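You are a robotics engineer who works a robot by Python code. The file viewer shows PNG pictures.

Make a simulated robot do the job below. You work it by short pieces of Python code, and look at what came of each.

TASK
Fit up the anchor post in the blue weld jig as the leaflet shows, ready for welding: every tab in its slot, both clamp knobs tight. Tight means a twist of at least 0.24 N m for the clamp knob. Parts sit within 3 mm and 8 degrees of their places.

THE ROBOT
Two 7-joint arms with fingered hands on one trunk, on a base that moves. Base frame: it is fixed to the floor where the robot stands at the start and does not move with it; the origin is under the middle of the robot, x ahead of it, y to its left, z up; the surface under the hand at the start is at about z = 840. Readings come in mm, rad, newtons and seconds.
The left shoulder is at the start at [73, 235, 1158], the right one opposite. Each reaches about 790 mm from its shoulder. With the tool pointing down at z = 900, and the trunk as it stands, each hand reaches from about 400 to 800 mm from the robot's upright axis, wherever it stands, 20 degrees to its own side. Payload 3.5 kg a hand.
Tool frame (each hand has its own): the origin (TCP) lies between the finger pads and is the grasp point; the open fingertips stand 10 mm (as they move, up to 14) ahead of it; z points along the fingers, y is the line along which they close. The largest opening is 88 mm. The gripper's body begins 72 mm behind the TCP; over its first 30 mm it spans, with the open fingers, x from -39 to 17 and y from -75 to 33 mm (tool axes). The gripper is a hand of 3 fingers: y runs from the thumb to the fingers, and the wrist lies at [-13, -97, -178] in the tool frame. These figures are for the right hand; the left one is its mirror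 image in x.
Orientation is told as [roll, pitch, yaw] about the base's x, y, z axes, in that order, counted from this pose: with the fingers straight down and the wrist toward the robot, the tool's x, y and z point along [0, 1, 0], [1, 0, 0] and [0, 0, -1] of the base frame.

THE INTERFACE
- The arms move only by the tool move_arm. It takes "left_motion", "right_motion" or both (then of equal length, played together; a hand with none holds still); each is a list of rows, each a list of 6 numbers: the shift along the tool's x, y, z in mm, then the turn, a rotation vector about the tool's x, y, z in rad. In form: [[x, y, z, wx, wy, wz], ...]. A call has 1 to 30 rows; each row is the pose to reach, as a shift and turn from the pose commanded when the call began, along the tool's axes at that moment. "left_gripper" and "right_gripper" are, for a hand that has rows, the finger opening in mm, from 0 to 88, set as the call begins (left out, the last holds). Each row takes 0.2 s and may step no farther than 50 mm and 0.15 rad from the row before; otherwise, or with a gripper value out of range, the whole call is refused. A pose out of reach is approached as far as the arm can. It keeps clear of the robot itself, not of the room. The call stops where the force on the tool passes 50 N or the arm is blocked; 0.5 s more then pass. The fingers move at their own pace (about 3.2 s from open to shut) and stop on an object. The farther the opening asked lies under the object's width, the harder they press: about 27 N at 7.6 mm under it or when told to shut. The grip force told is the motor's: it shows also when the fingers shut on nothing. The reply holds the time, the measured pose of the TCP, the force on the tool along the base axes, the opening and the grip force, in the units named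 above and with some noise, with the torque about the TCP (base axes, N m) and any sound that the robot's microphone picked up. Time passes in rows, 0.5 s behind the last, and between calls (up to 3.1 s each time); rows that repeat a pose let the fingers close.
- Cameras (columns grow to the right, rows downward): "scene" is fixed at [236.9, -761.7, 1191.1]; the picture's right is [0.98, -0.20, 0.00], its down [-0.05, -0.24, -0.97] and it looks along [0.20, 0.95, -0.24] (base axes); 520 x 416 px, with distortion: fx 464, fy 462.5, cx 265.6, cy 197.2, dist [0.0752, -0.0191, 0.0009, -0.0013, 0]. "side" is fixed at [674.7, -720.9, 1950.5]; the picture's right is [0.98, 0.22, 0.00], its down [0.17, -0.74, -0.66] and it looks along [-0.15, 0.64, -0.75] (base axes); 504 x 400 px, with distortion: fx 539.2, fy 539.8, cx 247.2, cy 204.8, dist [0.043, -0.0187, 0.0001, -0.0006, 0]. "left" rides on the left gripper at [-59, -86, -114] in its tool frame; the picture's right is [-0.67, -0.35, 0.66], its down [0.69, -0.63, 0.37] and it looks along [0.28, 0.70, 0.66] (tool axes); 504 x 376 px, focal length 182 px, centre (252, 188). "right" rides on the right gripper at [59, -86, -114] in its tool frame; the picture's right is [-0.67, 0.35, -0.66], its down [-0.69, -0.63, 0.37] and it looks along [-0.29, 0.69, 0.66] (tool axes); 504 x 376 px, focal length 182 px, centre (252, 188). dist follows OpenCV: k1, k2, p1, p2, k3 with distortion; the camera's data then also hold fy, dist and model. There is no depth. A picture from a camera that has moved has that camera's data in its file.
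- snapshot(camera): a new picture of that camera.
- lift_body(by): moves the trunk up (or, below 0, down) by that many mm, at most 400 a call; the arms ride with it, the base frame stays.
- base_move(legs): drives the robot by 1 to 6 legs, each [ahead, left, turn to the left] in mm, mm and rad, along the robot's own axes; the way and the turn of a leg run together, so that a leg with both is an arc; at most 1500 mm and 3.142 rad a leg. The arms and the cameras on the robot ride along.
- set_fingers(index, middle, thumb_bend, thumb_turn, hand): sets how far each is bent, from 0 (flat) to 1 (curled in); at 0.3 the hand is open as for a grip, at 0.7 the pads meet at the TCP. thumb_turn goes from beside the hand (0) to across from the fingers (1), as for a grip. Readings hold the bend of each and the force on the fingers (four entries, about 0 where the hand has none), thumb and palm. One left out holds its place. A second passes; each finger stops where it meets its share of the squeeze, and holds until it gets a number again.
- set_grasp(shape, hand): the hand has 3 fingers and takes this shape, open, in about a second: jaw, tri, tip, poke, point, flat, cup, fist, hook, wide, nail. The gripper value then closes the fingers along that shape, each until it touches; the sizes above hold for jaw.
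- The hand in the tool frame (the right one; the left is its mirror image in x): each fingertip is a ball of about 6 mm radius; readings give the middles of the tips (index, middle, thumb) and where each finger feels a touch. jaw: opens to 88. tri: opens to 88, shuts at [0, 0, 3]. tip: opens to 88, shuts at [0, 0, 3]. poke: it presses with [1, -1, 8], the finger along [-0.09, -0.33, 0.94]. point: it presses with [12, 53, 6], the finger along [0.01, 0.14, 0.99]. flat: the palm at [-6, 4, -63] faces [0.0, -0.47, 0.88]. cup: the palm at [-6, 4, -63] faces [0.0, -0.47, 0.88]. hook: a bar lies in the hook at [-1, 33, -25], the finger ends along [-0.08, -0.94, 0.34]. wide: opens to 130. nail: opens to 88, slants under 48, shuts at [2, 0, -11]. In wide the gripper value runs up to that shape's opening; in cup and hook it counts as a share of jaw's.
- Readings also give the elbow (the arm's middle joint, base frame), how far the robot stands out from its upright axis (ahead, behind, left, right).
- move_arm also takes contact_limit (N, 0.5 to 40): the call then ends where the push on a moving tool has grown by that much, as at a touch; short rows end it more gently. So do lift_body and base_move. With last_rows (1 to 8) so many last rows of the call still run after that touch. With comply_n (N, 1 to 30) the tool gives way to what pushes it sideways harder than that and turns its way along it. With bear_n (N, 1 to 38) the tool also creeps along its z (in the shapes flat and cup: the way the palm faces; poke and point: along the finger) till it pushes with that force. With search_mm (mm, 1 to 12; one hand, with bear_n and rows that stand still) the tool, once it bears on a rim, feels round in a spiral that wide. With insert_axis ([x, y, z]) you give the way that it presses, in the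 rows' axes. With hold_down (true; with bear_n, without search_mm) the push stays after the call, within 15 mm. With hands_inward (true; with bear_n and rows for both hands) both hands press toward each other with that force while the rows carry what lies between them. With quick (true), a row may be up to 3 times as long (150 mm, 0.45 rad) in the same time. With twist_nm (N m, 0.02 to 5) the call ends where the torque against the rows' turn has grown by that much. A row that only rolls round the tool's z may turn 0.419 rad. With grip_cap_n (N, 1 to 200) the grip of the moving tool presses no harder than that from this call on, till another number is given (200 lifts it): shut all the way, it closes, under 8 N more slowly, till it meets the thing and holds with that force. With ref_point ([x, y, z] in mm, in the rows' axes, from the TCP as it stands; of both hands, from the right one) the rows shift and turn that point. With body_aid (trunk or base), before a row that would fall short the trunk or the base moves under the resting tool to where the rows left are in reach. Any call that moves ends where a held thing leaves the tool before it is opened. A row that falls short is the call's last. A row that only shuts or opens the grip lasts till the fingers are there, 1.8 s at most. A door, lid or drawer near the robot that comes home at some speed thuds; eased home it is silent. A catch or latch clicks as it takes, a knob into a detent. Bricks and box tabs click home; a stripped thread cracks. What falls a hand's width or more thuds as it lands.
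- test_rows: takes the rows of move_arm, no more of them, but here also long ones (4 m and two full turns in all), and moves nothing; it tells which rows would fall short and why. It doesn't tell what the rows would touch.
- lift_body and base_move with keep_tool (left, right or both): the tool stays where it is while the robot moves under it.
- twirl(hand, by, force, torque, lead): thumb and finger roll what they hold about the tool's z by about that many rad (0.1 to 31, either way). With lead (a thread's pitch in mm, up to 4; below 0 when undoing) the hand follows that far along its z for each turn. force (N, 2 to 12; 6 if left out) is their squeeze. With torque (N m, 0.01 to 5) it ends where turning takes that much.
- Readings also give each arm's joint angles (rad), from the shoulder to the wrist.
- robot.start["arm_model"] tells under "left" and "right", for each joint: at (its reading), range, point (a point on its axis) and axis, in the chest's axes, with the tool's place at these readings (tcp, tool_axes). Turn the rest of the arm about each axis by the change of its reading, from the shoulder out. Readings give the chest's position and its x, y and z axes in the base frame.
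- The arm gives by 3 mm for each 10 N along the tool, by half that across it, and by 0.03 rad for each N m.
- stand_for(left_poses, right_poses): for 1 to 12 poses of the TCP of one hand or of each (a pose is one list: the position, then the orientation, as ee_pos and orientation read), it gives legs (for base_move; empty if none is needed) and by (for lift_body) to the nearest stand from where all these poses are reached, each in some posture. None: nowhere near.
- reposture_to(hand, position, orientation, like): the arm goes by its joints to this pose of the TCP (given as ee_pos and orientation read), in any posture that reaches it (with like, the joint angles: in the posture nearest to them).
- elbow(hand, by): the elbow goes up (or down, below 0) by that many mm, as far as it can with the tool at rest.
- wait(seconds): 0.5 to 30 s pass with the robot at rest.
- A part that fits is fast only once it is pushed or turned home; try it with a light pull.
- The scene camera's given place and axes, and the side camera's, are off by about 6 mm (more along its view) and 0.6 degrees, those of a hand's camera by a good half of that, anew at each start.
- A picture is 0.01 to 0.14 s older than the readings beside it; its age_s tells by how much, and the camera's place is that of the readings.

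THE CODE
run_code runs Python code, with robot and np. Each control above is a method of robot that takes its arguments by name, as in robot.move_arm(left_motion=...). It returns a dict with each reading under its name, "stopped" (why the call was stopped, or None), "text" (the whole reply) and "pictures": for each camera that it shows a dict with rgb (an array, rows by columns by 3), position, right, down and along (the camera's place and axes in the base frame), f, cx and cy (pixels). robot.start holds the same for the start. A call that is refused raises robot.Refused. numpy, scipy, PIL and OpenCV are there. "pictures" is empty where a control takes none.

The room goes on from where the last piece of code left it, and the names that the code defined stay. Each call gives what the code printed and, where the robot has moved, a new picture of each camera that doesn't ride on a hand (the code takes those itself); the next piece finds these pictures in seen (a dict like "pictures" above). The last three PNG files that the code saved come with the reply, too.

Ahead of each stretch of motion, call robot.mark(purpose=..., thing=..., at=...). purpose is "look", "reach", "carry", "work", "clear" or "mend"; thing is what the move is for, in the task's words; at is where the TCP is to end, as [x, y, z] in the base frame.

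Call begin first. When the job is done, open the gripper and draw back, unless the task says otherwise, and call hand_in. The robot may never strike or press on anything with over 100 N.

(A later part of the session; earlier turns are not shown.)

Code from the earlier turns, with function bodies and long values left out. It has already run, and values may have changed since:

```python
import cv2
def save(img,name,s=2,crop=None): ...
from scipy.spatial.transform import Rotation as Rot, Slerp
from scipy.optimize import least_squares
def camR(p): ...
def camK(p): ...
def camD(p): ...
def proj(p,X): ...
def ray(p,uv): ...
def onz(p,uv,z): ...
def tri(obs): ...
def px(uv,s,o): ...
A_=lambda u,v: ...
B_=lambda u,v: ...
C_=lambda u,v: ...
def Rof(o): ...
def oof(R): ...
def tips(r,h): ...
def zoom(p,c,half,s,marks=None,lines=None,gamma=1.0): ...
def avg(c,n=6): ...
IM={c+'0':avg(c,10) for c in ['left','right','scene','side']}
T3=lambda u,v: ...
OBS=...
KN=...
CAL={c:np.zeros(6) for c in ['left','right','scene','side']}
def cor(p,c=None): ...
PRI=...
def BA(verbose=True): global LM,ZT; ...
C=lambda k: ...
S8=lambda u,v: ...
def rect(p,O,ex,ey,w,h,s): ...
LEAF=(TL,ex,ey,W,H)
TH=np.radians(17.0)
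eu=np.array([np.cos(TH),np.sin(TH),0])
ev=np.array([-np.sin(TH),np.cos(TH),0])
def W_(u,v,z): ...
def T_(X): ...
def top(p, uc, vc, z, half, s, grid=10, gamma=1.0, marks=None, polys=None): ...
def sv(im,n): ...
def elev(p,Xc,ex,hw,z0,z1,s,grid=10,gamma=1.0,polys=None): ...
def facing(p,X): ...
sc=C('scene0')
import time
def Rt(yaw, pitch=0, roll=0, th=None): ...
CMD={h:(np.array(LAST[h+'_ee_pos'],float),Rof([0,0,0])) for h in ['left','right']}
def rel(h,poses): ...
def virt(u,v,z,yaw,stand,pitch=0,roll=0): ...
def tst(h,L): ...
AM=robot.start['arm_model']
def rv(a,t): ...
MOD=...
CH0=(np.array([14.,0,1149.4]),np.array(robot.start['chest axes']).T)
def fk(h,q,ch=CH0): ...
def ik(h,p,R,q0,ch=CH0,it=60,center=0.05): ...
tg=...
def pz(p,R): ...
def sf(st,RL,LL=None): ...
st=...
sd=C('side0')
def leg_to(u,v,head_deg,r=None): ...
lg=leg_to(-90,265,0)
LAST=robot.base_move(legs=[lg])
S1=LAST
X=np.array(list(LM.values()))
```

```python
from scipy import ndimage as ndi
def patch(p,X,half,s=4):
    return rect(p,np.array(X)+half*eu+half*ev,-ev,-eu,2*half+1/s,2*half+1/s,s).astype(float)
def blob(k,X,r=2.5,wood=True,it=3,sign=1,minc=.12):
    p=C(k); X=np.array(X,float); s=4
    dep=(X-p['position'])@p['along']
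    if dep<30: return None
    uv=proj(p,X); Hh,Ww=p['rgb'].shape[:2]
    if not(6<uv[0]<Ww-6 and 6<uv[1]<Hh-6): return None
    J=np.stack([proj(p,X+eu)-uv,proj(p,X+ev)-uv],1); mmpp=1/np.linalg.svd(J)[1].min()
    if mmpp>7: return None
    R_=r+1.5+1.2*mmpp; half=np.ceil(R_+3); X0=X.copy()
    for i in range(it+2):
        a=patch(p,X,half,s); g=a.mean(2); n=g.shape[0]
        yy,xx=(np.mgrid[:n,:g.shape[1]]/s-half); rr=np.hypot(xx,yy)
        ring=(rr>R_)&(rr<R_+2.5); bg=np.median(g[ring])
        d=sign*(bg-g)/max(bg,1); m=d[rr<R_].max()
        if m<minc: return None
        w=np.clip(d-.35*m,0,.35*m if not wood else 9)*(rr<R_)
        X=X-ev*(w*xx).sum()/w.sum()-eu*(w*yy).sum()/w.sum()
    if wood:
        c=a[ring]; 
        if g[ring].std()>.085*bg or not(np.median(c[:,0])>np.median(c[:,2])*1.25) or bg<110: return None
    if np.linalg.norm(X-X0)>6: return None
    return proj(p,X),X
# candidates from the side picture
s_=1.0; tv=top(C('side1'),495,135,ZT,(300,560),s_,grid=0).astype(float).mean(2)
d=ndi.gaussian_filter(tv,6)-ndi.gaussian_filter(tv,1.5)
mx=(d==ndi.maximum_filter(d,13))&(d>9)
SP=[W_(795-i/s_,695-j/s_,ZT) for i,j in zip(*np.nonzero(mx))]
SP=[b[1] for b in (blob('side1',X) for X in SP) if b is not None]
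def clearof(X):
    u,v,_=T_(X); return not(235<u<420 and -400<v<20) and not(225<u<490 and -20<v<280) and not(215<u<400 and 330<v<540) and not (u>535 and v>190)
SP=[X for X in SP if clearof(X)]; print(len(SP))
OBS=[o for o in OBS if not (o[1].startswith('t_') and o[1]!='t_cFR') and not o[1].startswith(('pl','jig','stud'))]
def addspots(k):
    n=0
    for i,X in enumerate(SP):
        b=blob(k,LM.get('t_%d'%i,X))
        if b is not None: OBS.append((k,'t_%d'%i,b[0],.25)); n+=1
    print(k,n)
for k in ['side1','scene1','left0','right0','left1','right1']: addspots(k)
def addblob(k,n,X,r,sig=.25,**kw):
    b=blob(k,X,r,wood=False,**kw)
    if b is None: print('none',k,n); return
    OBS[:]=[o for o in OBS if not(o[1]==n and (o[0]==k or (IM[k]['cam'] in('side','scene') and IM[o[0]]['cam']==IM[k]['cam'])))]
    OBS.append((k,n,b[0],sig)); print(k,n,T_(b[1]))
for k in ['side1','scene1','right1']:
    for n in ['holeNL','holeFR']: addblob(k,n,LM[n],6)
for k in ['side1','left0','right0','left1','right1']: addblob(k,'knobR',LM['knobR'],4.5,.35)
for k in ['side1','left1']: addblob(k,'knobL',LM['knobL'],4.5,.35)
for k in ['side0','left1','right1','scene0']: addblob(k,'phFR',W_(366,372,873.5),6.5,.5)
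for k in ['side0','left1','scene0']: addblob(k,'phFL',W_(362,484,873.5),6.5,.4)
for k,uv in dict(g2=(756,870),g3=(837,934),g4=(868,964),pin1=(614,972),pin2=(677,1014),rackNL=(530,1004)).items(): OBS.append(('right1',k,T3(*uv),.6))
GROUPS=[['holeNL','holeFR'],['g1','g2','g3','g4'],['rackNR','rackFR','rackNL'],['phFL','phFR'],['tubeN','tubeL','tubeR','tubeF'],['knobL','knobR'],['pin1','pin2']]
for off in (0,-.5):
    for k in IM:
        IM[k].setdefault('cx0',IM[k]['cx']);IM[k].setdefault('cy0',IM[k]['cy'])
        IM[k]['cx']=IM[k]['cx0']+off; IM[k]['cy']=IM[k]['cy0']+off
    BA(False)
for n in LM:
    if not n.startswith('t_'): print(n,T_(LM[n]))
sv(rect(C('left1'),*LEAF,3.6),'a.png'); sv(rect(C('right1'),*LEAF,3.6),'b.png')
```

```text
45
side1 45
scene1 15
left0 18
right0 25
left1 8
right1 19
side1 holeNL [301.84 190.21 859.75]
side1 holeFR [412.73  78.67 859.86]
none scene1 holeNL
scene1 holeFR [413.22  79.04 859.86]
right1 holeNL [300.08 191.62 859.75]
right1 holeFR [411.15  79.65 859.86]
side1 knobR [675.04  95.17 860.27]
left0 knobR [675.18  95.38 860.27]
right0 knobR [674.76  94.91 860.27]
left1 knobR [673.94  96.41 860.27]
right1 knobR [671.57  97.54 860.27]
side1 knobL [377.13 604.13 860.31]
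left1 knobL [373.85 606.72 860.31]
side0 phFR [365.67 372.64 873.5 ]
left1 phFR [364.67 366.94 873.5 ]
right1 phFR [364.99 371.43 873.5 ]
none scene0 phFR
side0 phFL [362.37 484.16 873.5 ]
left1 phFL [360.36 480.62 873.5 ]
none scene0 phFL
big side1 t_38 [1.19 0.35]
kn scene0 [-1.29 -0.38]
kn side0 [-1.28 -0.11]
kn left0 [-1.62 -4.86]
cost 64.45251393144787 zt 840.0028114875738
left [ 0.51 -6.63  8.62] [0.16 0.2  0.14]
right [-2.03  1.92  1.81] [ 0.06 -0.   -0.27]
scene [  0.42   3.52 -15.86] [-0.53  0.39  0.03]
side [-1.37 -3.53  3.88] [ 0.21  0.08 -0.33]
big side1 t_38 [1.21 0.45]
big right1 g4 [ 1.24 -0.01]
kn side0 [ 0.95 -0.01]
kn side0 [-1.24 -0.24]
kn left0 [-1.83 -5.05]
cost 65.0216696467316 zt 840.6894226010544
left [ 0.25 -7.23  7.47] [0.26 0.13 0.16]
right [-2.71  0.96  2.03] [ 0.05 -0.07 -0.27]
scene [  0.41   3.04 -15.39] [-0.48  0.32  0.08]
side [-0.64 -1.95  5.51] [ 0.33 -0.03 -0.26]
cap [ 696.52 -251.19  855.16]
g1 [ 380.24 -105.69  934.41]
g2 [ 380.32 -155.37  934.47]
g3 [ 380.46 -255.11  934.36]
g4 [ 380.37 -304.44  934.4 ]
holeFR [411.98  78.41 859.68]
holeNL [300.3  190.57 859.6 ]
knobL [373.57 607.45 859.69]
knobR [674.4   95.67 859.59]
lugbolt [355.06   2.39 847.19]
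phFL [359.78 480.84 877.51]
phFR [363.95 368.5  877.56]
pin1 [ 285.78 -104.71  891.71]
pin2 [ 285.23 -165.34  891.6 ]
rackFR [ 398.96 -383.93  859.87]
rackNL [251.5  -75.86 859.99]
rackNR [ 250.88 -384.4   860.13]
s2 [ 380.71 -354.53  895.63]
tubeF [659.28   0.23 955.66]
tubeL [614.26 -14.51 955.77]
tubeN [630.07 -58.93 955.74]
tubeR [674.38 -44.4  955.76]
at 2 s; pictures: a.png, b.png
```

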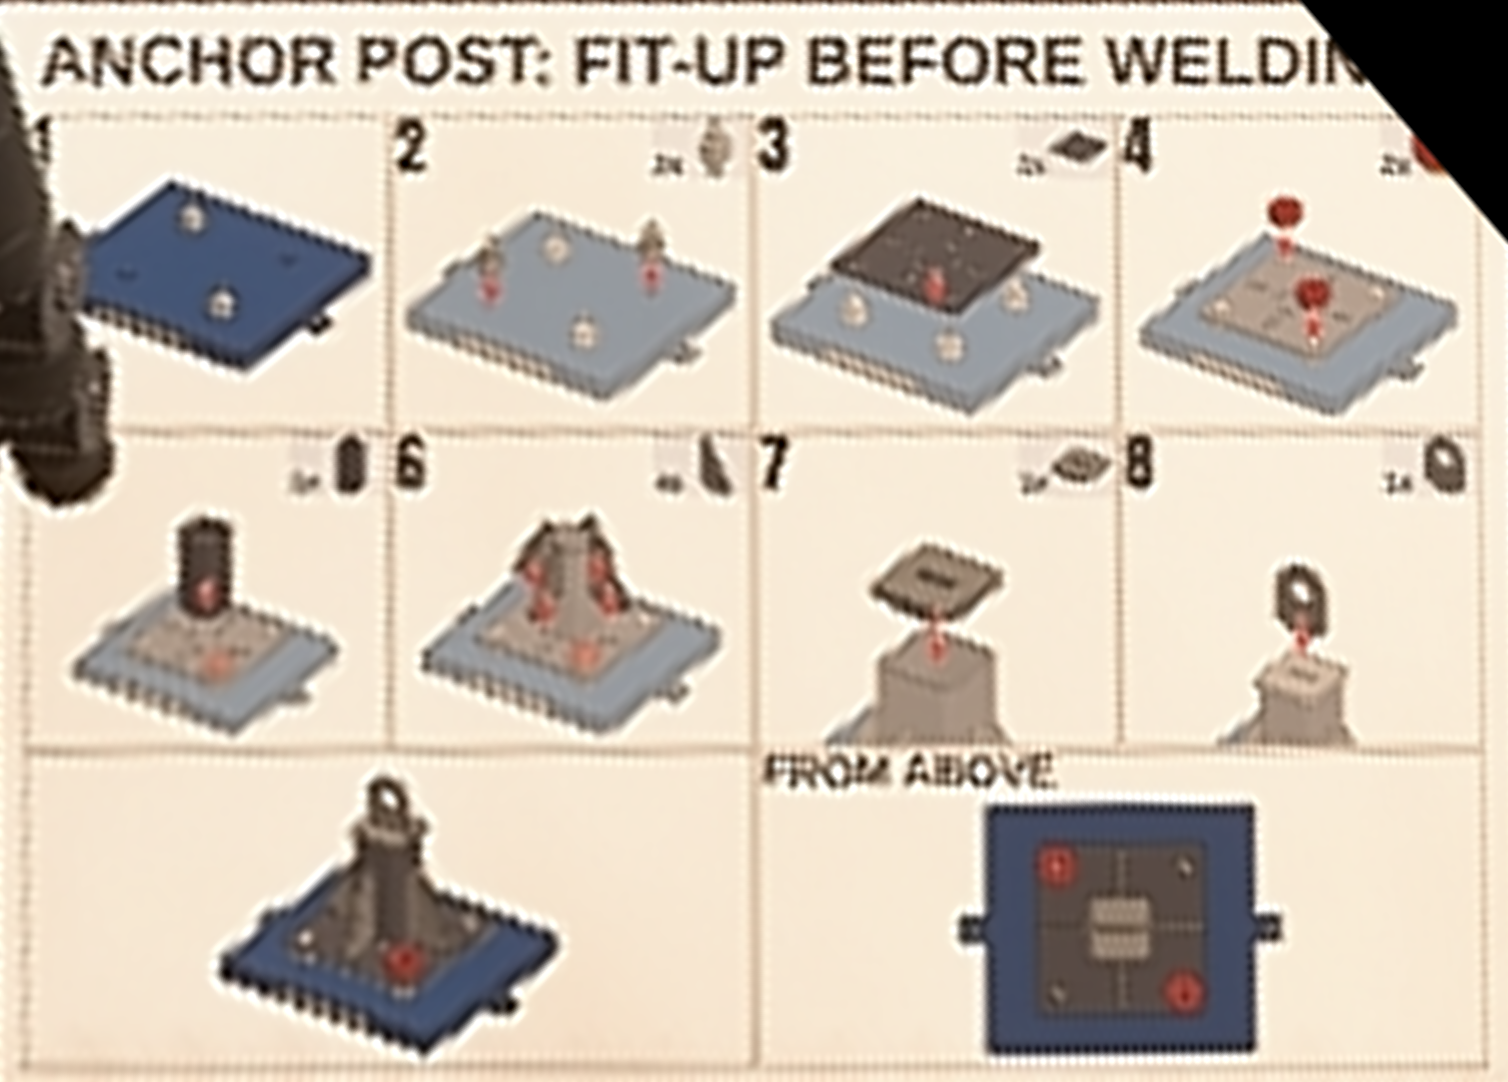

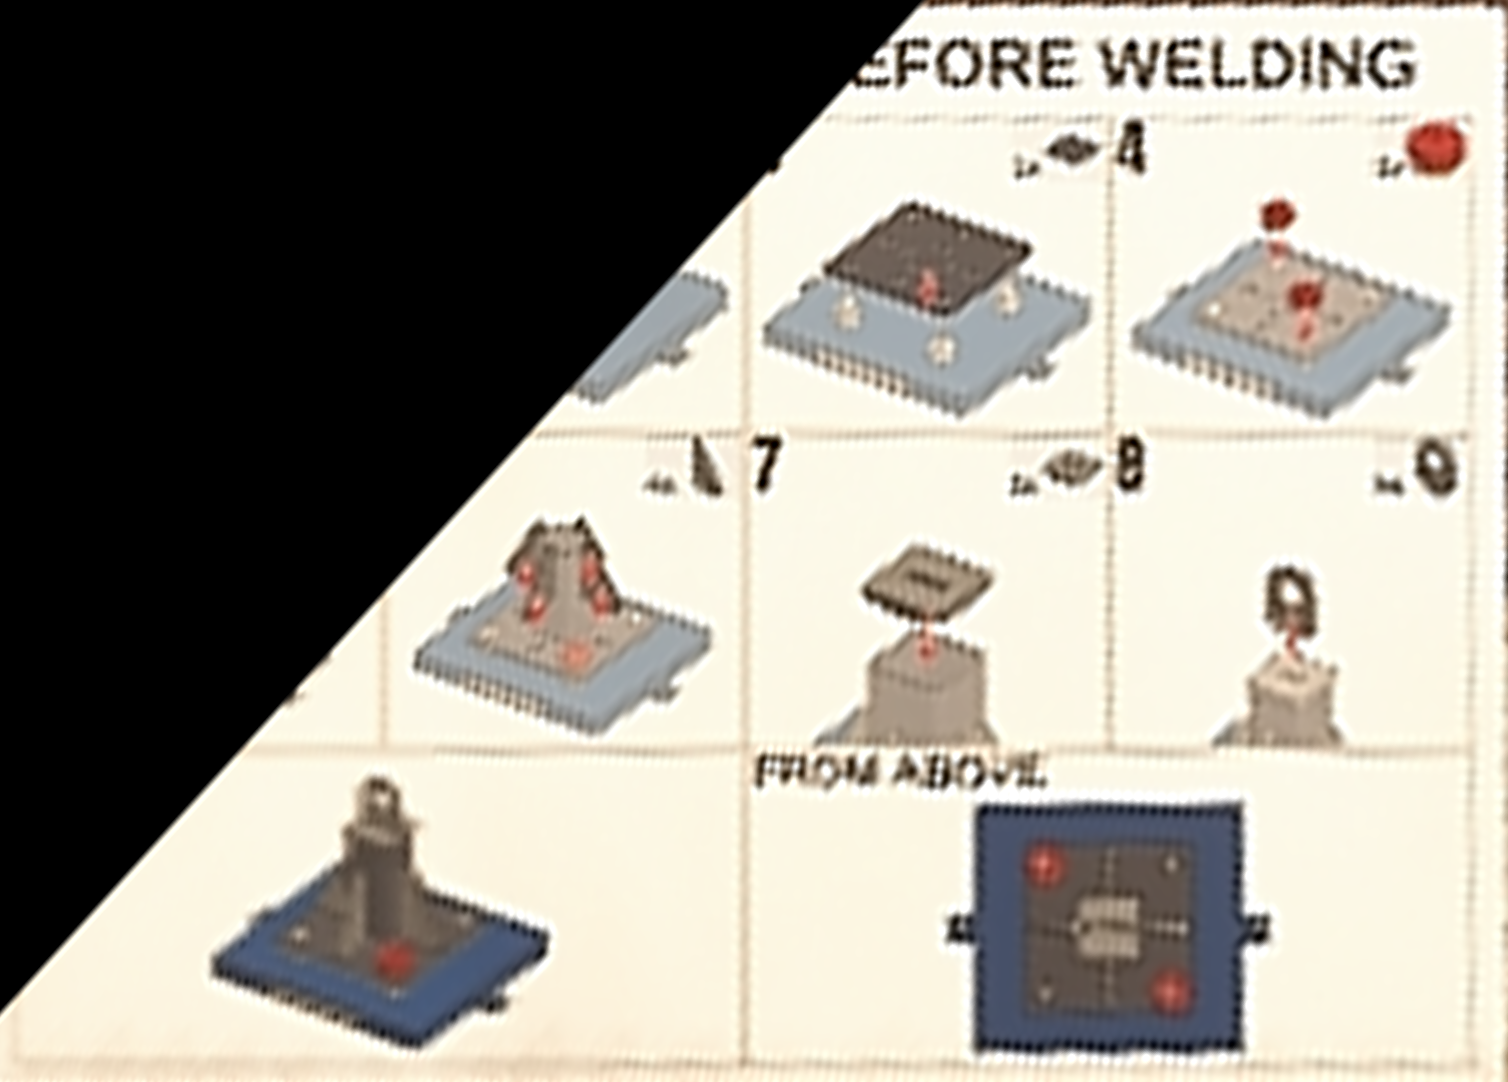

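```python
MS={'left':[],'right':[]}
def campose(h):
    p=robot.snapshot(camera=h)['pictures'][h]; return np.array(p['position'],float),camR(p).T
def logm(r,h,cp):
    R=Rof(r[h+'_orientation']); MS[h].append((cp[1].T@(np.array(r[h+'_ee_pos'])-cp[0]),cp[1].T@R))
for h in MS:
    for k,r in (('0',robot.start),('1',S1)): logm(r,h,(IM[h+k]['position'],camR(IM[h+k]).T))
def mount(h):
    return np.mean([m[0] for m in MS[h]],0),Rot.from_matrix([m[1] for m in MS[h]]).mean().as_matrix()
def tool_of(h,cp):
    t,R=mount(h); return cp[0]+cp[1]@t,cp[1]@R
def toolim(k): return tool_of(IM[k]['cam'],(IM[k]['position'],camR(IM[k]).T))
def now(h): return tool_of(h,campose(h))
def tori(R): return np.degrees(oof(Rot.from_euler('z',-TH).as_matrix()@R))
def after(r,hs,show=True):
    global LAST
    LAST=r
    for h in MS: logm(r,h,campose(h))
    if show:
        print('t',r['t'],'stopped:',r['stopped'])
        std={'t','stopped','text','pictures','trunk travel left (down, up)','robot x, y, heading','stands out','chest position','chest axes'}
        for l in r['text'].split('\n'):
            k=l.split(':')[0]
            if k not in std and k not in robot.start: print('  >',l)
        for h in hs:
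            p,R=now(h)
            print(h,'uvz',T_(p),'cmd',T_(CMD[h][0]),'rpy',tori(R),'F',T_(r[h+'_force']),'T',T_(r[h+'_torque']))
            print('   open',r[h+'_opening'],'grip',r[h+'_grasp_force'],'ff',r[h+'_finger forces'],'tips',r[h+'_fingertips'],'q',r[h+'_joint angles'],'elb',T_(r[h+'_elbow']).round())
    return r
def sync(h): CMD[h]=now(h)
def chest(r=None):
    r=r or LAST; return np.array(r['chest position'],float),np.array(r['chest axes']).T
for h in MS: sync(h); print(h,mount(h)[1].T@-mount(h)[0])
ch=chest()
q=np.array([.6,.8,-.4,2.0,1.3,-1.7,1.2])
for n,t in [('hover',(280,-105,1020,10)),('pin',(286,-105,872,10)),('FR',(412,78,872,15)),('NL',(300,190,872,25)),('plate',(306,343,872,2,0,18)),('plate2',(356,52,872,0,0,18))]:
    o=ik('right',W_(*t[:3]),Rt(*t[3:]),q,ch,center=0.0); print(n,o[0],o[1]<1e-3,round(o[2],2),T_(o[3]).round()); q=o[0]
    if n=='hover': qh=q.copy()
print(T_(Rt(0,0,18)[:,2]))
```

```text
left [ -59.07  -86.93 -113.4 ]
right [  58.91  -86.18 -115.08]
hover [-0.1   1.31  0.58  2.33  1.85 -1.67  0.94] True 0.18 [ -40. -267. 1082.]
pin [-0.14  0.93  0.26  2.26  1.34 -1.5   0.65] True 0.25 [ -71. -217.  973.]
FR [ 0.6   0.75 -0.43  2.01  1.12 -1.69  1.06] True 0.5 [ 126. -147.  956.]
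NL [ 0.59  0.58 -0.69  2.33  1.07 -1.99  1.37] True 0.18 [ 124. -102.  922.]
plate [ 0.67  0.13 -0.85  2.04  0.75 -2.06  1.9 ] True 0.48 [136.  36. 893.]
plate2 [ 0.33  0.91 -0.29  2.21  1.14 -1.46  1.34] True 0.3 [  50. -197.  964.]
[ 0.    0.31 -0.95]
at 2 s; pictures: none, as the robot has not moved
```

```python
fl=lambda a:[float(x) for x in a]
p=W_(295,-105,1010);R=Rt(10)
o=ik('right',p,R,[0.4,1.25,-.2,2.2,1.5,-1.6,1.1],ch,center=0); print(o)
robot.mark(purpose='reach',thing='locating pin',at=fl(W_(285.8,-104.7,873)))
r=robot.reposture_to(hand='right',position=fl(p),orientation=fl(oof(R)),like=fl(o[0]))
CMD['right']=(p,R); after(r,['right']); print(r['chest position'])
def shot(k,c,n=5):
    p=avg(c,n); p['cx']-=.5; p['cy']-=.5; p['S']=LAST; IM[k]=p; return p
def show(k,n,X=None,s=3):
    if X is None: X=np.array(list(LM.values()))
    X=np.array(X).reshape(-1,3)
    sv(zoom(IM[k],(252,188),(252,188),s,proj(C(k),X[(X-IM[k]['position'])@IM[k]['along']>0]))[0],n)
shot('right2','right'); show('right2','a.png')
```

```text
(array([-0.18,  1.45,  0.53,  2.28,  1.76, -1.44,  0.88]), np.float64(1.387265227201287e-15), np.float64(0.22983086323767266), array([  40.25, -272.46, 1121.5 ]))
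t 6.4 stopped: None
right uvz [ 295.98 -105.62 1008.51] cmd [ 295. -105. 1010.] rpy [-0.04  0.24 10.21] F [ 0.   0.  -0.2] T [-0.01 -0.03  0.04]
   open 88.2 grip 0.1 ff [0.0, 0.1, 0.0, 0.0, 0.1, 0.1] tips [[5.2, 49.5, 1.9], [-8.2, 49.4, 3.3], [0.2, -49.8, 1.2]] q [-0.185, 1.44, 0.538, 2.293, 1.77, -1.456, 0.883] elb [ -42. -273. 1120.]
[-150.5, 232.9, 1149.7]
at 6 s; pictures: scene, side, a.png
```

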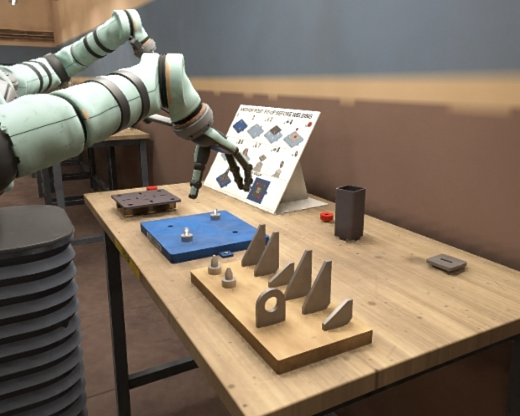

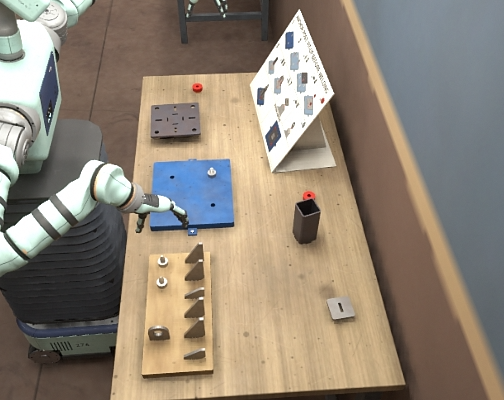

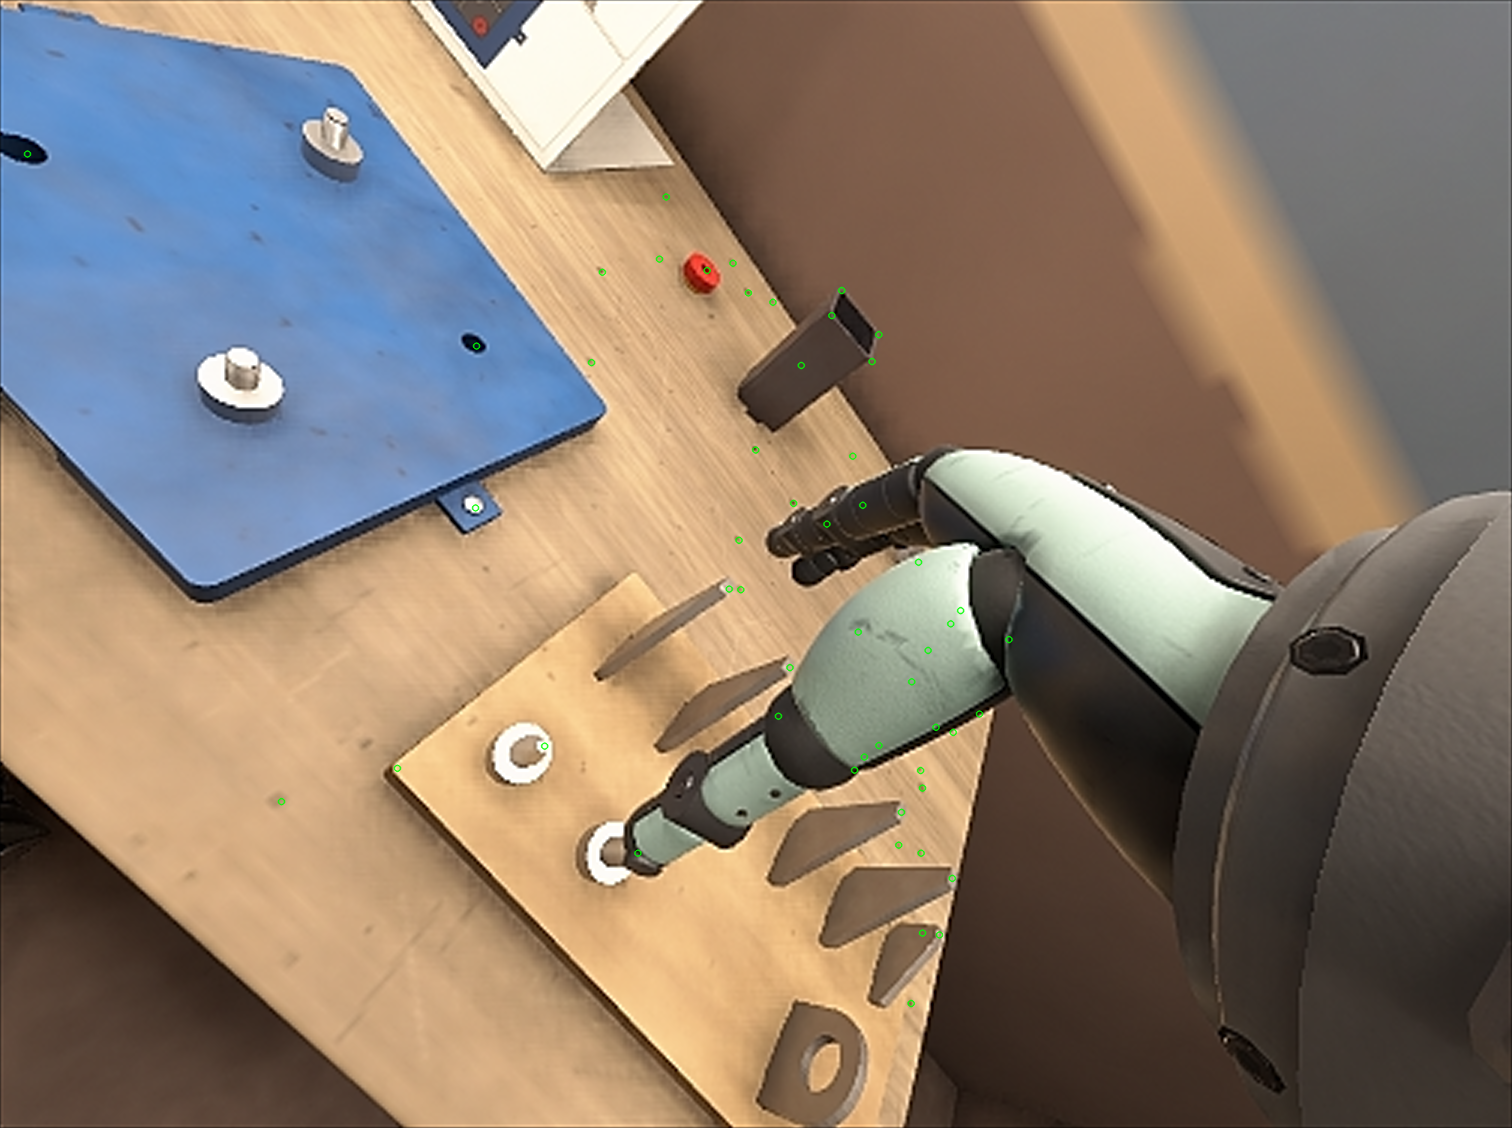

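```python
def circfit(k,X,r,win=2.0,arc=None,free=True,sign=0):
    p=C(k); X=np.array(X,float); img=p['rgb'].astype(np.float32)
    for it in range(3):
        a=np.radians(np.arange(0,360,6) if arc is None else np.arange(arc[0],arc[1],5)); D=np.cos(a)[:,None]*eu+np.sin(a)[:,None]*ev
        t=np.arange(-win-1,win+1.01,.1); Q=X+D[:,None,:]*(r+t)[None,:,None]
        uv=proj(p,Q).astype(np.float32); v=cv2.remap(img,uv[...,0],uv[...,1],cv2.INTER_CUBIC)
        gg=ndi.gaussian_filter1d(v,4,axis=1,order=1); g=np.linalg.norm(gg,axis=2) if sign==0 else sign*gg.sum(2)
        g[:,:10]=0;g[:,-10:]=0
        j=g.argmax(1); E=X+D*(r+t[j])[:,None]; e=T_(E)[:,:2]
        s=least_squares(lambda x:np.linalg.norm(e-x[:2],axis=1)-(x[2] if free else r),np.r_[T_(X)[:2],r],loss='cauchy',f_scale=.25)
        X=W_(s.x[0],s.x[1],X[2]); r=s.x[2] if free else r; win=max(1.2,win*.7)
    return X,r,np.median(np.abs(s.fun))
def addcirc(k,n,X,r,sig=.2,**kw):
    X,r,e=circfit(k,X,r,**kw); print(k,n,T_(X),round(r,2),round(e,2))
    OBS[:]=[o for o in OBS if not(o[0]==k and o[1]==n)]; OBS.append((k,n,proj(C(k),X),sig))
addspots('right2')
addcirc('right2','holeFR',LM['holeFR'],6); addcirc('right1','holeFR',LM['holeFR'],6); addcirc('right1','holeNL',LM['holeNL'],6); addcirc('right2','holeNL',LM['holeNL'],6,.5)
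for k in ['right1','right2']:
    addcirc(k,'sNR',W_(300.2,78.5,871.7),12.5); addcirc(k,'sFL',W_(412.2,190.5,871.7),12.5,.4); addcirc(k,'c1',W_(285.8,-104.7,871.7),11.2,sign=-1)
for k in ['right0','right1']: addcirc(k,'c2',W_(285.2,-165.3,871.7),11.2,sign=-1)
for k,uv in dict(g1=(726,586),g2=(787,665),g3=(899,812),g4=(951,879),pin1=(541,745)).items(): OBS.append(('right2',k,T3(*uv),.5))
GROUPS+= [['sNR','sFL','c1','c2']]
BA(False)
def pl(*pre):
    for n in LM:
        if not n.startswith(('t_','j_')) and (not pre or n.startswith(pre)): print(n,T_(LM[n]))
pl()
```

```text
right2 12
right2 holeFR [411.48  80.26 859.68] 6.01 0.1
right1 holeFR [411.23  78.18 859.68] 5.98 0.09
right1 holeNL [299.38 190.33 859.6 ] 6.13 0.11
right2 holeNL [299.81 192.39 859.6 ] 5.99 0.22
right1 sNR [299.23  78.53 871.7 ] 12.58 0.22
right1 sFL [411.48 190.16 871.7 ] 12.43 0.21
right1 c1 [ 285.14 -105.41  871.7 ] 12.54 0.31
right2 sNR [299.45  80.45 871.7 ] 12.24 0.19
right2 sFL [411.81 192.37 871.7 ] 12.25 0.22
right2 c1 [ 285.06 -103.93  871.7 ] 12.27 0.11
right0 c2 [ 285.88 -165.06  871.7 ] 12.2 0.19
right1 c2 [ 285.02 -165.07  871.7 ] 12.04 0.3
big side1 t_38 [1.24 0.46]
big right1 g4 [1.37 0.17]
kn side0 [ 1.15 -0.08]
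kn left0 [-2.4  -5.18]
cost 73.61183898594928 zt 840.9689656289769
left [ 0.46 -7.49  6.99] [0.26 0.16 0.19]
right [-2.03  1.59  2.19] [ 0.03 -0.1  -0.25]
scene [  0.02   3.12 -15.42] [-0.46  0.32  0.1 ]
side [-1.12 -1.6   5.87] [ 0.35 -0.03 -0.23]
c1 [ 284.91 -105.21  872.79]
c2 [ 284.91 -165.16  872.71]
cap [ 695.68 -251.41  855.36]
g1 [ 379.81 -105.74  934.6 ]
g2 [ 379.85 -155.42  934.66]
g3 [ 379.76 -255.35  934.58]
g4 [ 379.58 -304.83  934.68]
holeFR [411.3   78.19 860.21]
holeNL [299.52 189.81 860.21]
knobL [373.21 606.98 860.11]
knobR [673.66  95.32 860.  ]
lugbolt [354.49   2.13 847.58]
phFL [359.41 480.4  877.85]
phFR [363.59 368.02 877.9 ]
pin1 [ 285.21 -104.93  892.02]
pin2 [ 284.7  -165.54  891.91]
rackFR [ 398.26 -384.01  860.17]
rackNL [251.03 -76.01 860.3 ]
rackNR [ 250.31 -384.45  860.43]
s2 [ 380.06 -354.63  895.88]
sFL [411.15 189.53 872.79]
sNR [299.2   78.24 872.85]
tubeF [658.66  -0.14 955.89]
tubeL [613.65 -14.87 956.  ]
tubeN [629.42 -59.28 955.98]
tubeR [673.71 -44.77 955.99]
at 6 s; pictures: none, as the robot has not moved
```

```python
from scipy.interpolate import PchipInterpolator
def path(h,way,n=None,v=40,w=.125,blend=30,ease=True):
    Ps=[CMD[h][0]]+[np.array(a,float) for a,_ in way]; Rs=[CMD[h][1]]+[b for _,b in way]
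    seg=np.array([max(np.linalg.norm(Ps[i+1]-Ps[i])/v,Rot.from_matrix(Rs[i].T@Rs[i+1]).magnitude()/w,1e-3) for i in range(len(way))])
    s=np.r_[0,np.cumsum(seg)]; L=s[-1]; Ps=np.array(Ps); sl=Slerp(s,Rot.from_matrix(Rs))
    lin=lambda x:np.array([np.interp(x,s,Ps[:,j]) for j in range(3)])
    def pos(x):
        for i in range(1,len(s)-1):
            b=min(blend/v,seg[i-1]/2,seg[i]/2)
            if abs(x-s[i])<b:
                t=(x-s[i]+b)/(2*b); return (1-t)**2*lin(s[i]-b)+2*t*(1-t)*Ps[i]+t*t*lin(s[i]+b)
        return lin(x)
    if n is None: n=min(30,int(np.ceil(L+(2 if ease else 0))))
    sp=np.ones(n)
    if ease: sp=np.minimum(1,np.minimum(np.arange(1,n+1),np.arange(n,0,-1))/3)
    if L*sp.max()/sp.sum()>1.18: sp=np.minimum(1,np.minimum(np.arange(1,n+1),np.arange(n,0,-1))/1.5)
    xs=np.clip(np.cumsum(sp)/sp.sum()*L,0,L)
    return [(pos(x),sl(x).as_matrix()) for x in xs]
def go(h,way,grip=None,n=None,v=40,w=.125,blend=30,ease=True,hold=0,test=False,**kw):
    L=path(h,way,n,v,w,blend,ease) if way else []
    L=L+[L[-1] if L else CMD[h]]*hold
    a={h+'_motion':rel(h,L)}
    t=robot.test_rows(**a)['text']
    if test or not t.startswith('every row'):
        print(t); 
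        if test: return
        raise RuntimeError('out of reach')
    if grip is not None: a[h+'_gripper']=float(grip)
    r=robot.move_arm(**a,**kw); CMD[h]=L[-1]
    if r['stopped'] or 'bear_n' in kw or 'comply_n' in kw: resync(h,r)
    return after(r,[h])
def resync(h,r):
    p,R=now(h); F=R.T@np.array(r[h+'_force']); CMD[h]=(p-R@(F*[.15,.15,.3]),Rot.from_rotvec(-.03*np.array(r[h+'_torque'])).as_matrix()@R)
r=go('right',[(W_(285,-104.3,930),Rt(10)),(W_(285,-104.3,886),Rt(10))],grip=42,n=8)
shot('right3','right'); show('right3','a.png'); print(circfit('right3',LM['c1'],12,sign=-1),T_(circfit('right3',LM['c1'],12,sign=-1)[0]))
for m in MS['right']: print(m[0],np.degrees(Rot.from_matrix(mount('right')[1].T@m[1]).as_rotvec()))
```

```text
t 9.2 stopped: None
  > right joints allow a turn about the tool's z of: [1.222, -4.887]
right uvz [ 286.54 -104.43  887.24] cmd [ 285.  -104.3  886. ] rpy [-0.1  -0.   10.16] F [-0.3  -0.64  0.2 ] T [0.01 0.02 0.03]
   open 40.3 grip 0.0 ff [0.0, 0.0, 0.0, 0.1, 0.0, 0.1] tips [[4.7, 26.4, 3.8], [-9.6, 27.4, 3.0], [0.1, -27.5, 2.2]] q [-0.209, 1.168, 0.234, 2.297, 1.346, -1.311, 0.754] elb [ -67. -250. 1039.]
(array([302.02, -16.49, 872.79]), np.float64(11.69473514796526), np.float64(0.24398318279991926)) [ 284.   -104.07  872.79]
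[ -6.28  28.41 152.36] [ 0.12 -0.01 -0.  ]
[ -5.95  28.19 152.94] [-0.09  0.1   0.02]
[ -6.89  27.12 153.45] [-0.09 -0.07 -0.01]
[ -6.03  28.43 151.84] [ 0.06 -0.02 -0.  ]
at 9 s; pictures: scene, side, a.png
```

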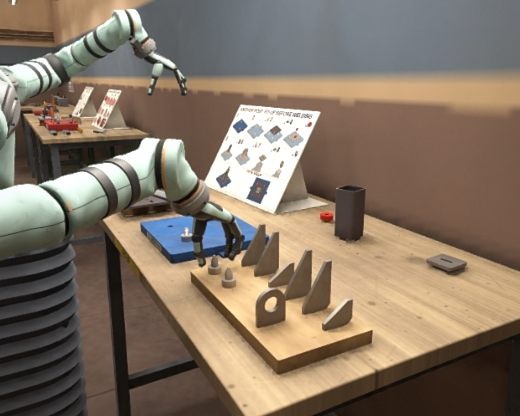

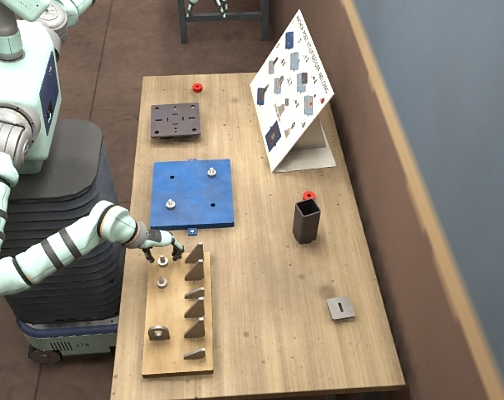

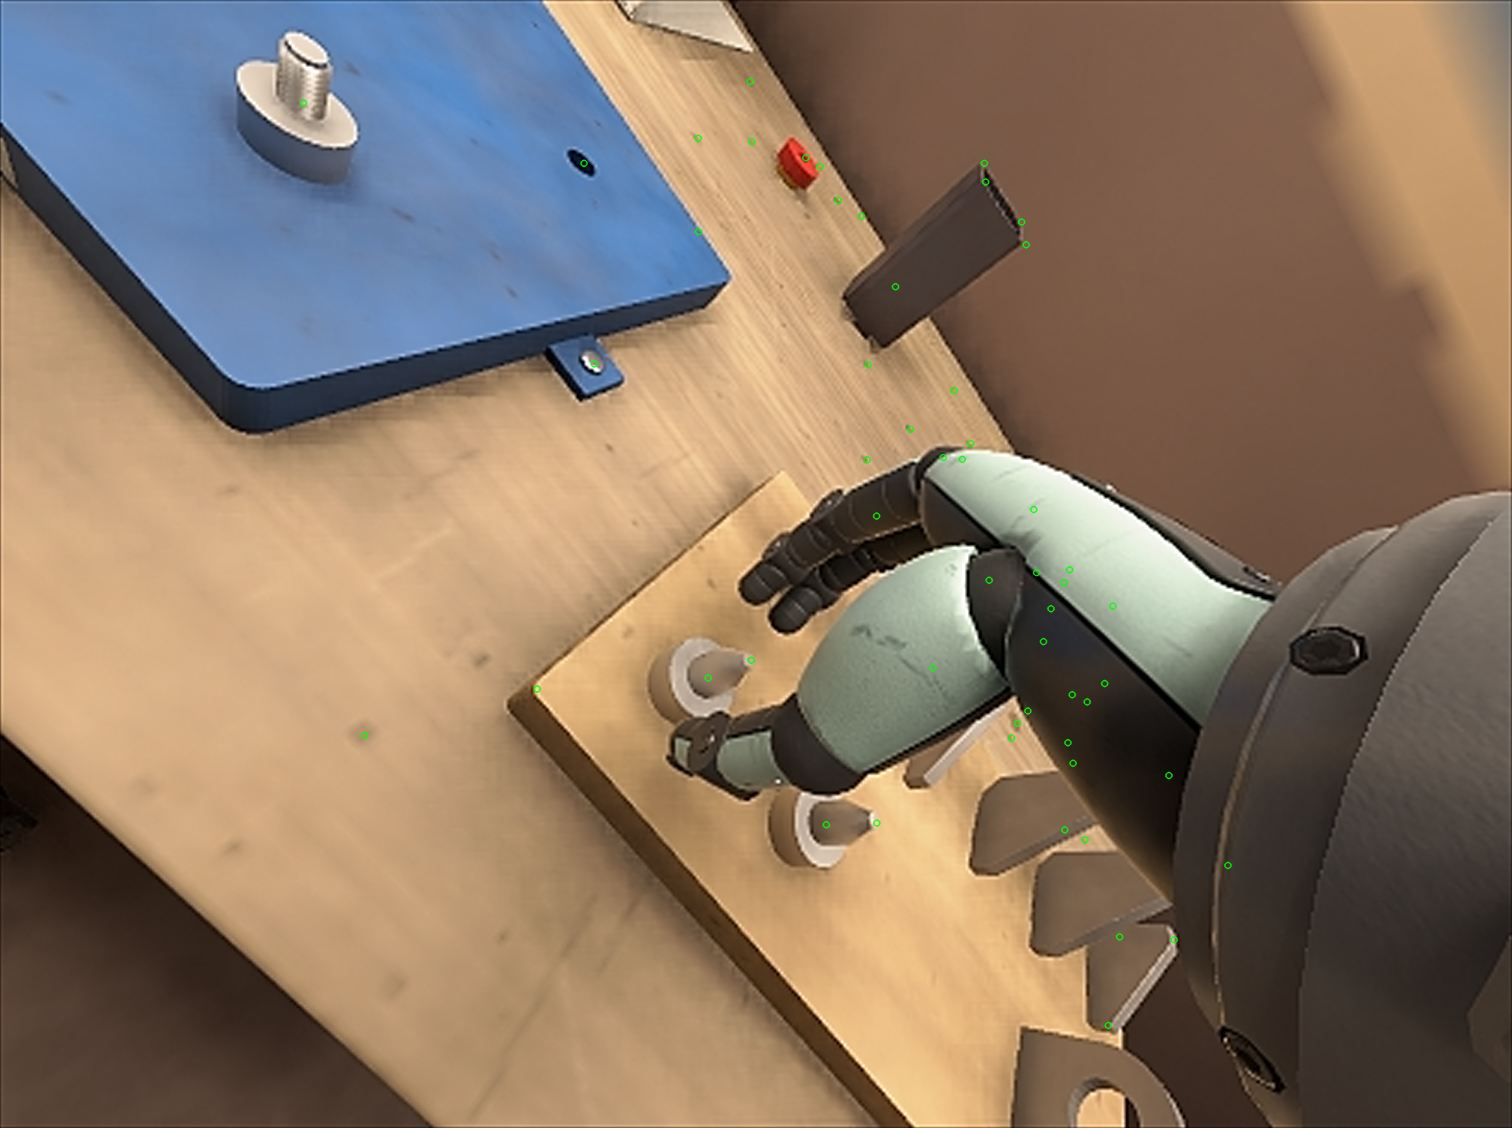

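```python
from scipy.sparse import lil_matrix
PIM={}; INTR={c:np.zeros(3) for c in CAL}
PS=np.r_[.35,.35,.35,.0012,.0012,.0012]
def cor2(p,c,intr):
    q=cor(p,c); q['f']=p['f']+intr[0]; q['cx']=p['cx']+intr[1]; q['cy']=p['cy']+intr[2]
    if 'fy' in q: q['fy']=p['fy']+intr[0]
    return q
def C(k): return cor2(IM[k],CAL[IM[k]['cam']]+PIM.get(k,0),INTR[IM[k]['cam']])
DIST=[('holeFR','holeNL',112*2**.5),('sNR','sFL',112*2**.5)]
def BA():
    global LM,ZT
    cnt={}
    for o in OBS: cnt[o[1]]=cnt.get(o[1],0)+1
    names=sorted(n for n in cnt if cnt[n]>1)
    cams=list(CAL); himgs=sorted(k for k in {o[0] for o in OBS} if IM[k]['cam'] in('left','right'))
    X0=np.array([LM[n] if n in LM else tri([(C(o[0]),o[2]) for o in OBS if o[1]==n])[0] for n in names])
    ix={n:i for i,n in enumerate(names)}; by={}
    for o in OBS:
        if o[1] in ix: by.setdefault(o[0],[]).append(o)
    arr={k:([ix[o[1]] for o in os],np.array([o[2] for o in os]),np.array([o[3] for o in os])[:,None]) for k,os in by.items()}
    nh=len(himgs); b=28
    def un(x):
        cal={c:x[6*i:6*i+6]*PRI[c] for i,c in enumerate(cams)}
        intr={c:(x[25:28]*[.3,.4,.4] if c in('left','right') else np.zeros(3)) for c in cams}
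        pim={k:x[b+6*j:b+6+6*j]*PS for j,k in enumerate(himgs)}
        return cal,intr,pim,x[24],x[b+6*nh:].reshape(-1,3)
    def res(x,show=False):
        cal,intr,pim,zt,X=un(x)
        out=[x[:24],[(zt-840)/3],x[25:b+6*nh]]
        Q={k:cor2(IM[k],cal[IM[k]['cam']]+pim.get(k,0),intr[IM[k]['cam']]) for k in set(by)|{q[0] for q in KN}}
        for k,(ii,uv,sg) in arr.items():
            e=proj(Q[k],X[ii])-uv; w=e/sg; out.append(w.ravel())
            if show:
                for o,ee,ww in zip(by[k],e,w):
                    if np.abs(ww).max()>2.5: print('big',k,o[1],ee)
        for k,Xk,uv,s in KN: out.append((proj(Q[k],Xk)-uv)/s)
        out.append([(X[ix[n],2]-zt)/.15 for n in names if n.startswith('t_')])
        for g in GROUPS+[['holeFR']+[n for n in names if n.startswith('j_')]]:
            z=X[[ix[n] for n in g if n in ix],2]
            if len(z): out.append((z-z.mean())/.15)
        return np.concatenate(out)
    x0=np.r_[np.concatenate([CAL[c]/PRI[c] for c in cams]),ZT,INTR['right']/[.3,.4,.4],np.concatenate([PIM.get(k,np.zeros(6))/PS for k in himgs]),X0.ravel()]
    s=least_squares(res,x0,loss='soft_l1',f_scale=2,max_nfev=15)
    cal,intr,pim,ZT,X=un(s.x); CAL.update(cal);INTR.update(intr);PIM.update(pim); LM=dict(zip(names,X))
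    res(s.x,True); print('cost',s.cost,'zt',ZT,'intr',intr['right'])
    for c in cams[:2]: print(c,CAL[c][:3],np.degrees(CAL[c][3:]))
    for k in himgs: print(k,T_(camR(IM[k]).T@pim[k][:3]),np.degrees(pim[k][3:]))
addspots('right3')
addcirc('right3','c1',LM['c1'],12,sign=-1,arc=(-20,150),free=False);addcirc('right3','c2',LM['c2'],12,sign=-1,arc=(60,230),free=False)
addcirc('right3','sNR',LM['sNR'],12,.3);addcirc('right3','holeFR',LM['holeFR'],6)
for k,uv in dict(pin1=(747,659),pin2=(872,822),knobR=(804,156)).items(): OBS.append(('right3',k,T3(*uv),.5))
t0=time.time();BA();print(time.time()-t0); pl('c','hole','sN','sF','pin')
```

```text
right3 7
right3 c1 [ 284.06 -104.51  872.79] 12 0.15
right3 c2 [ 284.25 -163.62  872.71] 12 0.11
right3 sNR [298.05  77.45 872.85] 11.91 0.1
right3 holeFR [409.85  78.32 860.21] 5.95 0.18
big side1 t_38 [1.29 0.44]
cost 76.81869108484509 zt 840.2458680197435 intr [0.08 0.03 0.3 ]
left [ 0.15 -6.73  7.64] [0.26 0.14 0.2 ]
right [-1.92  1.79  2.19] [-0.02 -0.09 -0.22]
left0 [-0.08 -0.1  -0.08] [-0.01  0.06  0.  ]
left1 [0.11 0.08 0.08] [ 0.02 -0.05  0.01]
right0 [-0.09  0.34 -0.1 ] [-0.   -0.09 -0.04]
right1 [0.09 0.21 0.07] [ 0.05 -0.01  0.03]
right2 [ 0.21 -0.36 -0.39] [-0.    0.02 -0.03]
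right3 [-0.   -0.15  0.33] [-0.04  0.06  0.03]
7.881895542144775
c1 [ 285.14 -105.34  871.9 ]
c2 [ 285.03 -164.96  871.93]
cap [ 696.65 -251.34  854.69]
holeFR [411.83  78.61 859.58]
holeNL [299.87 190.27 859.57]
pin1 [ 285.4  -104.84  891.33]
pin2 [ 284.67 -165.44  891.29]
sFL [411.87 190.12 871.92]
sNR [299.58  78.5  871.91]
at 9 s; pictures: none, as the robot has not moved
```

```python
r=go('right',[(W_(284.3,-103.8,870.5),Rt(10))],n=3,grip=35)
r=go('right',[],hold=2,grip=0,grip_cap_n=20)
shot('right4','right'); sv(zoom(IM['right4'],(250,222),50,10,proj(C('right4'),[LM['c1'],LM['pin1']]))[0],'a.png')
shot('scene4','scene'); sv(zoom(IM['scene4'],proj(C('scene4'),LM['c1']),40,12)[0],'b.png')
```

```text
t 10.3 stopped: None
  > right joints allow a turn about the tool's z of: [1.047, -4.887]
right uvz [ 285.16 -104.54  870.25] cmd [ 284.3 -103.8  870.5] rpy [-0.1   0.09 10.15] F [-0.78  0.87 -0.2 ] T [-0.   -0.01 -0.02]
   open 35.3 grip 0.1 ff [0.0, 0.1, 0.0, 0.0, 0.0, 0.0] tips [[5.2, 23.1, 4.3], [-9.0, 24.6, 2.8], [-0.3, -24.1, 2.2]] q [-0.211, 1.131, 0.194, 2.281, 1.29, -1.285, 0.728] elb [ -75. -248. 1024.]
t 12.4 stopped: None
  > left_mean force: [0.09, -0.03, 0.19]
  > right_mean force: [0.03, -0.11, -0.03]
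  > right_touch: [[3.9, 9.9, 3.2], [-7.1, 9.4, 3.8], [0.5, -12.4, 2.1]]
  > right joints allow a turn about the tool's z of: [1.047, -4.887]
right uvz [ 284.97 -104.62  870.16] cmd [ 284.3 -103.8  870.5] rpy [-0.09  0.09 10.15] F [0.22 0.04 0.3 ] T [ 0.   -0.03  0.01]
   open 17.0 grip 16.0 ff [8.7, 5.9, 0.0, 0.1, 13.0, 0.0] tips [[5.2, 13.3, 2.2], [-9.2, 10.7, 2.8], [0.1, -15.6, 2.1]] q [-0.211, 1.129, 0.194, 2.281, 1.29, -1.286, 0.728] elb [ -73. -244. 1026.]
at 12 s; pictures: scene, side, a.png, b.png
```

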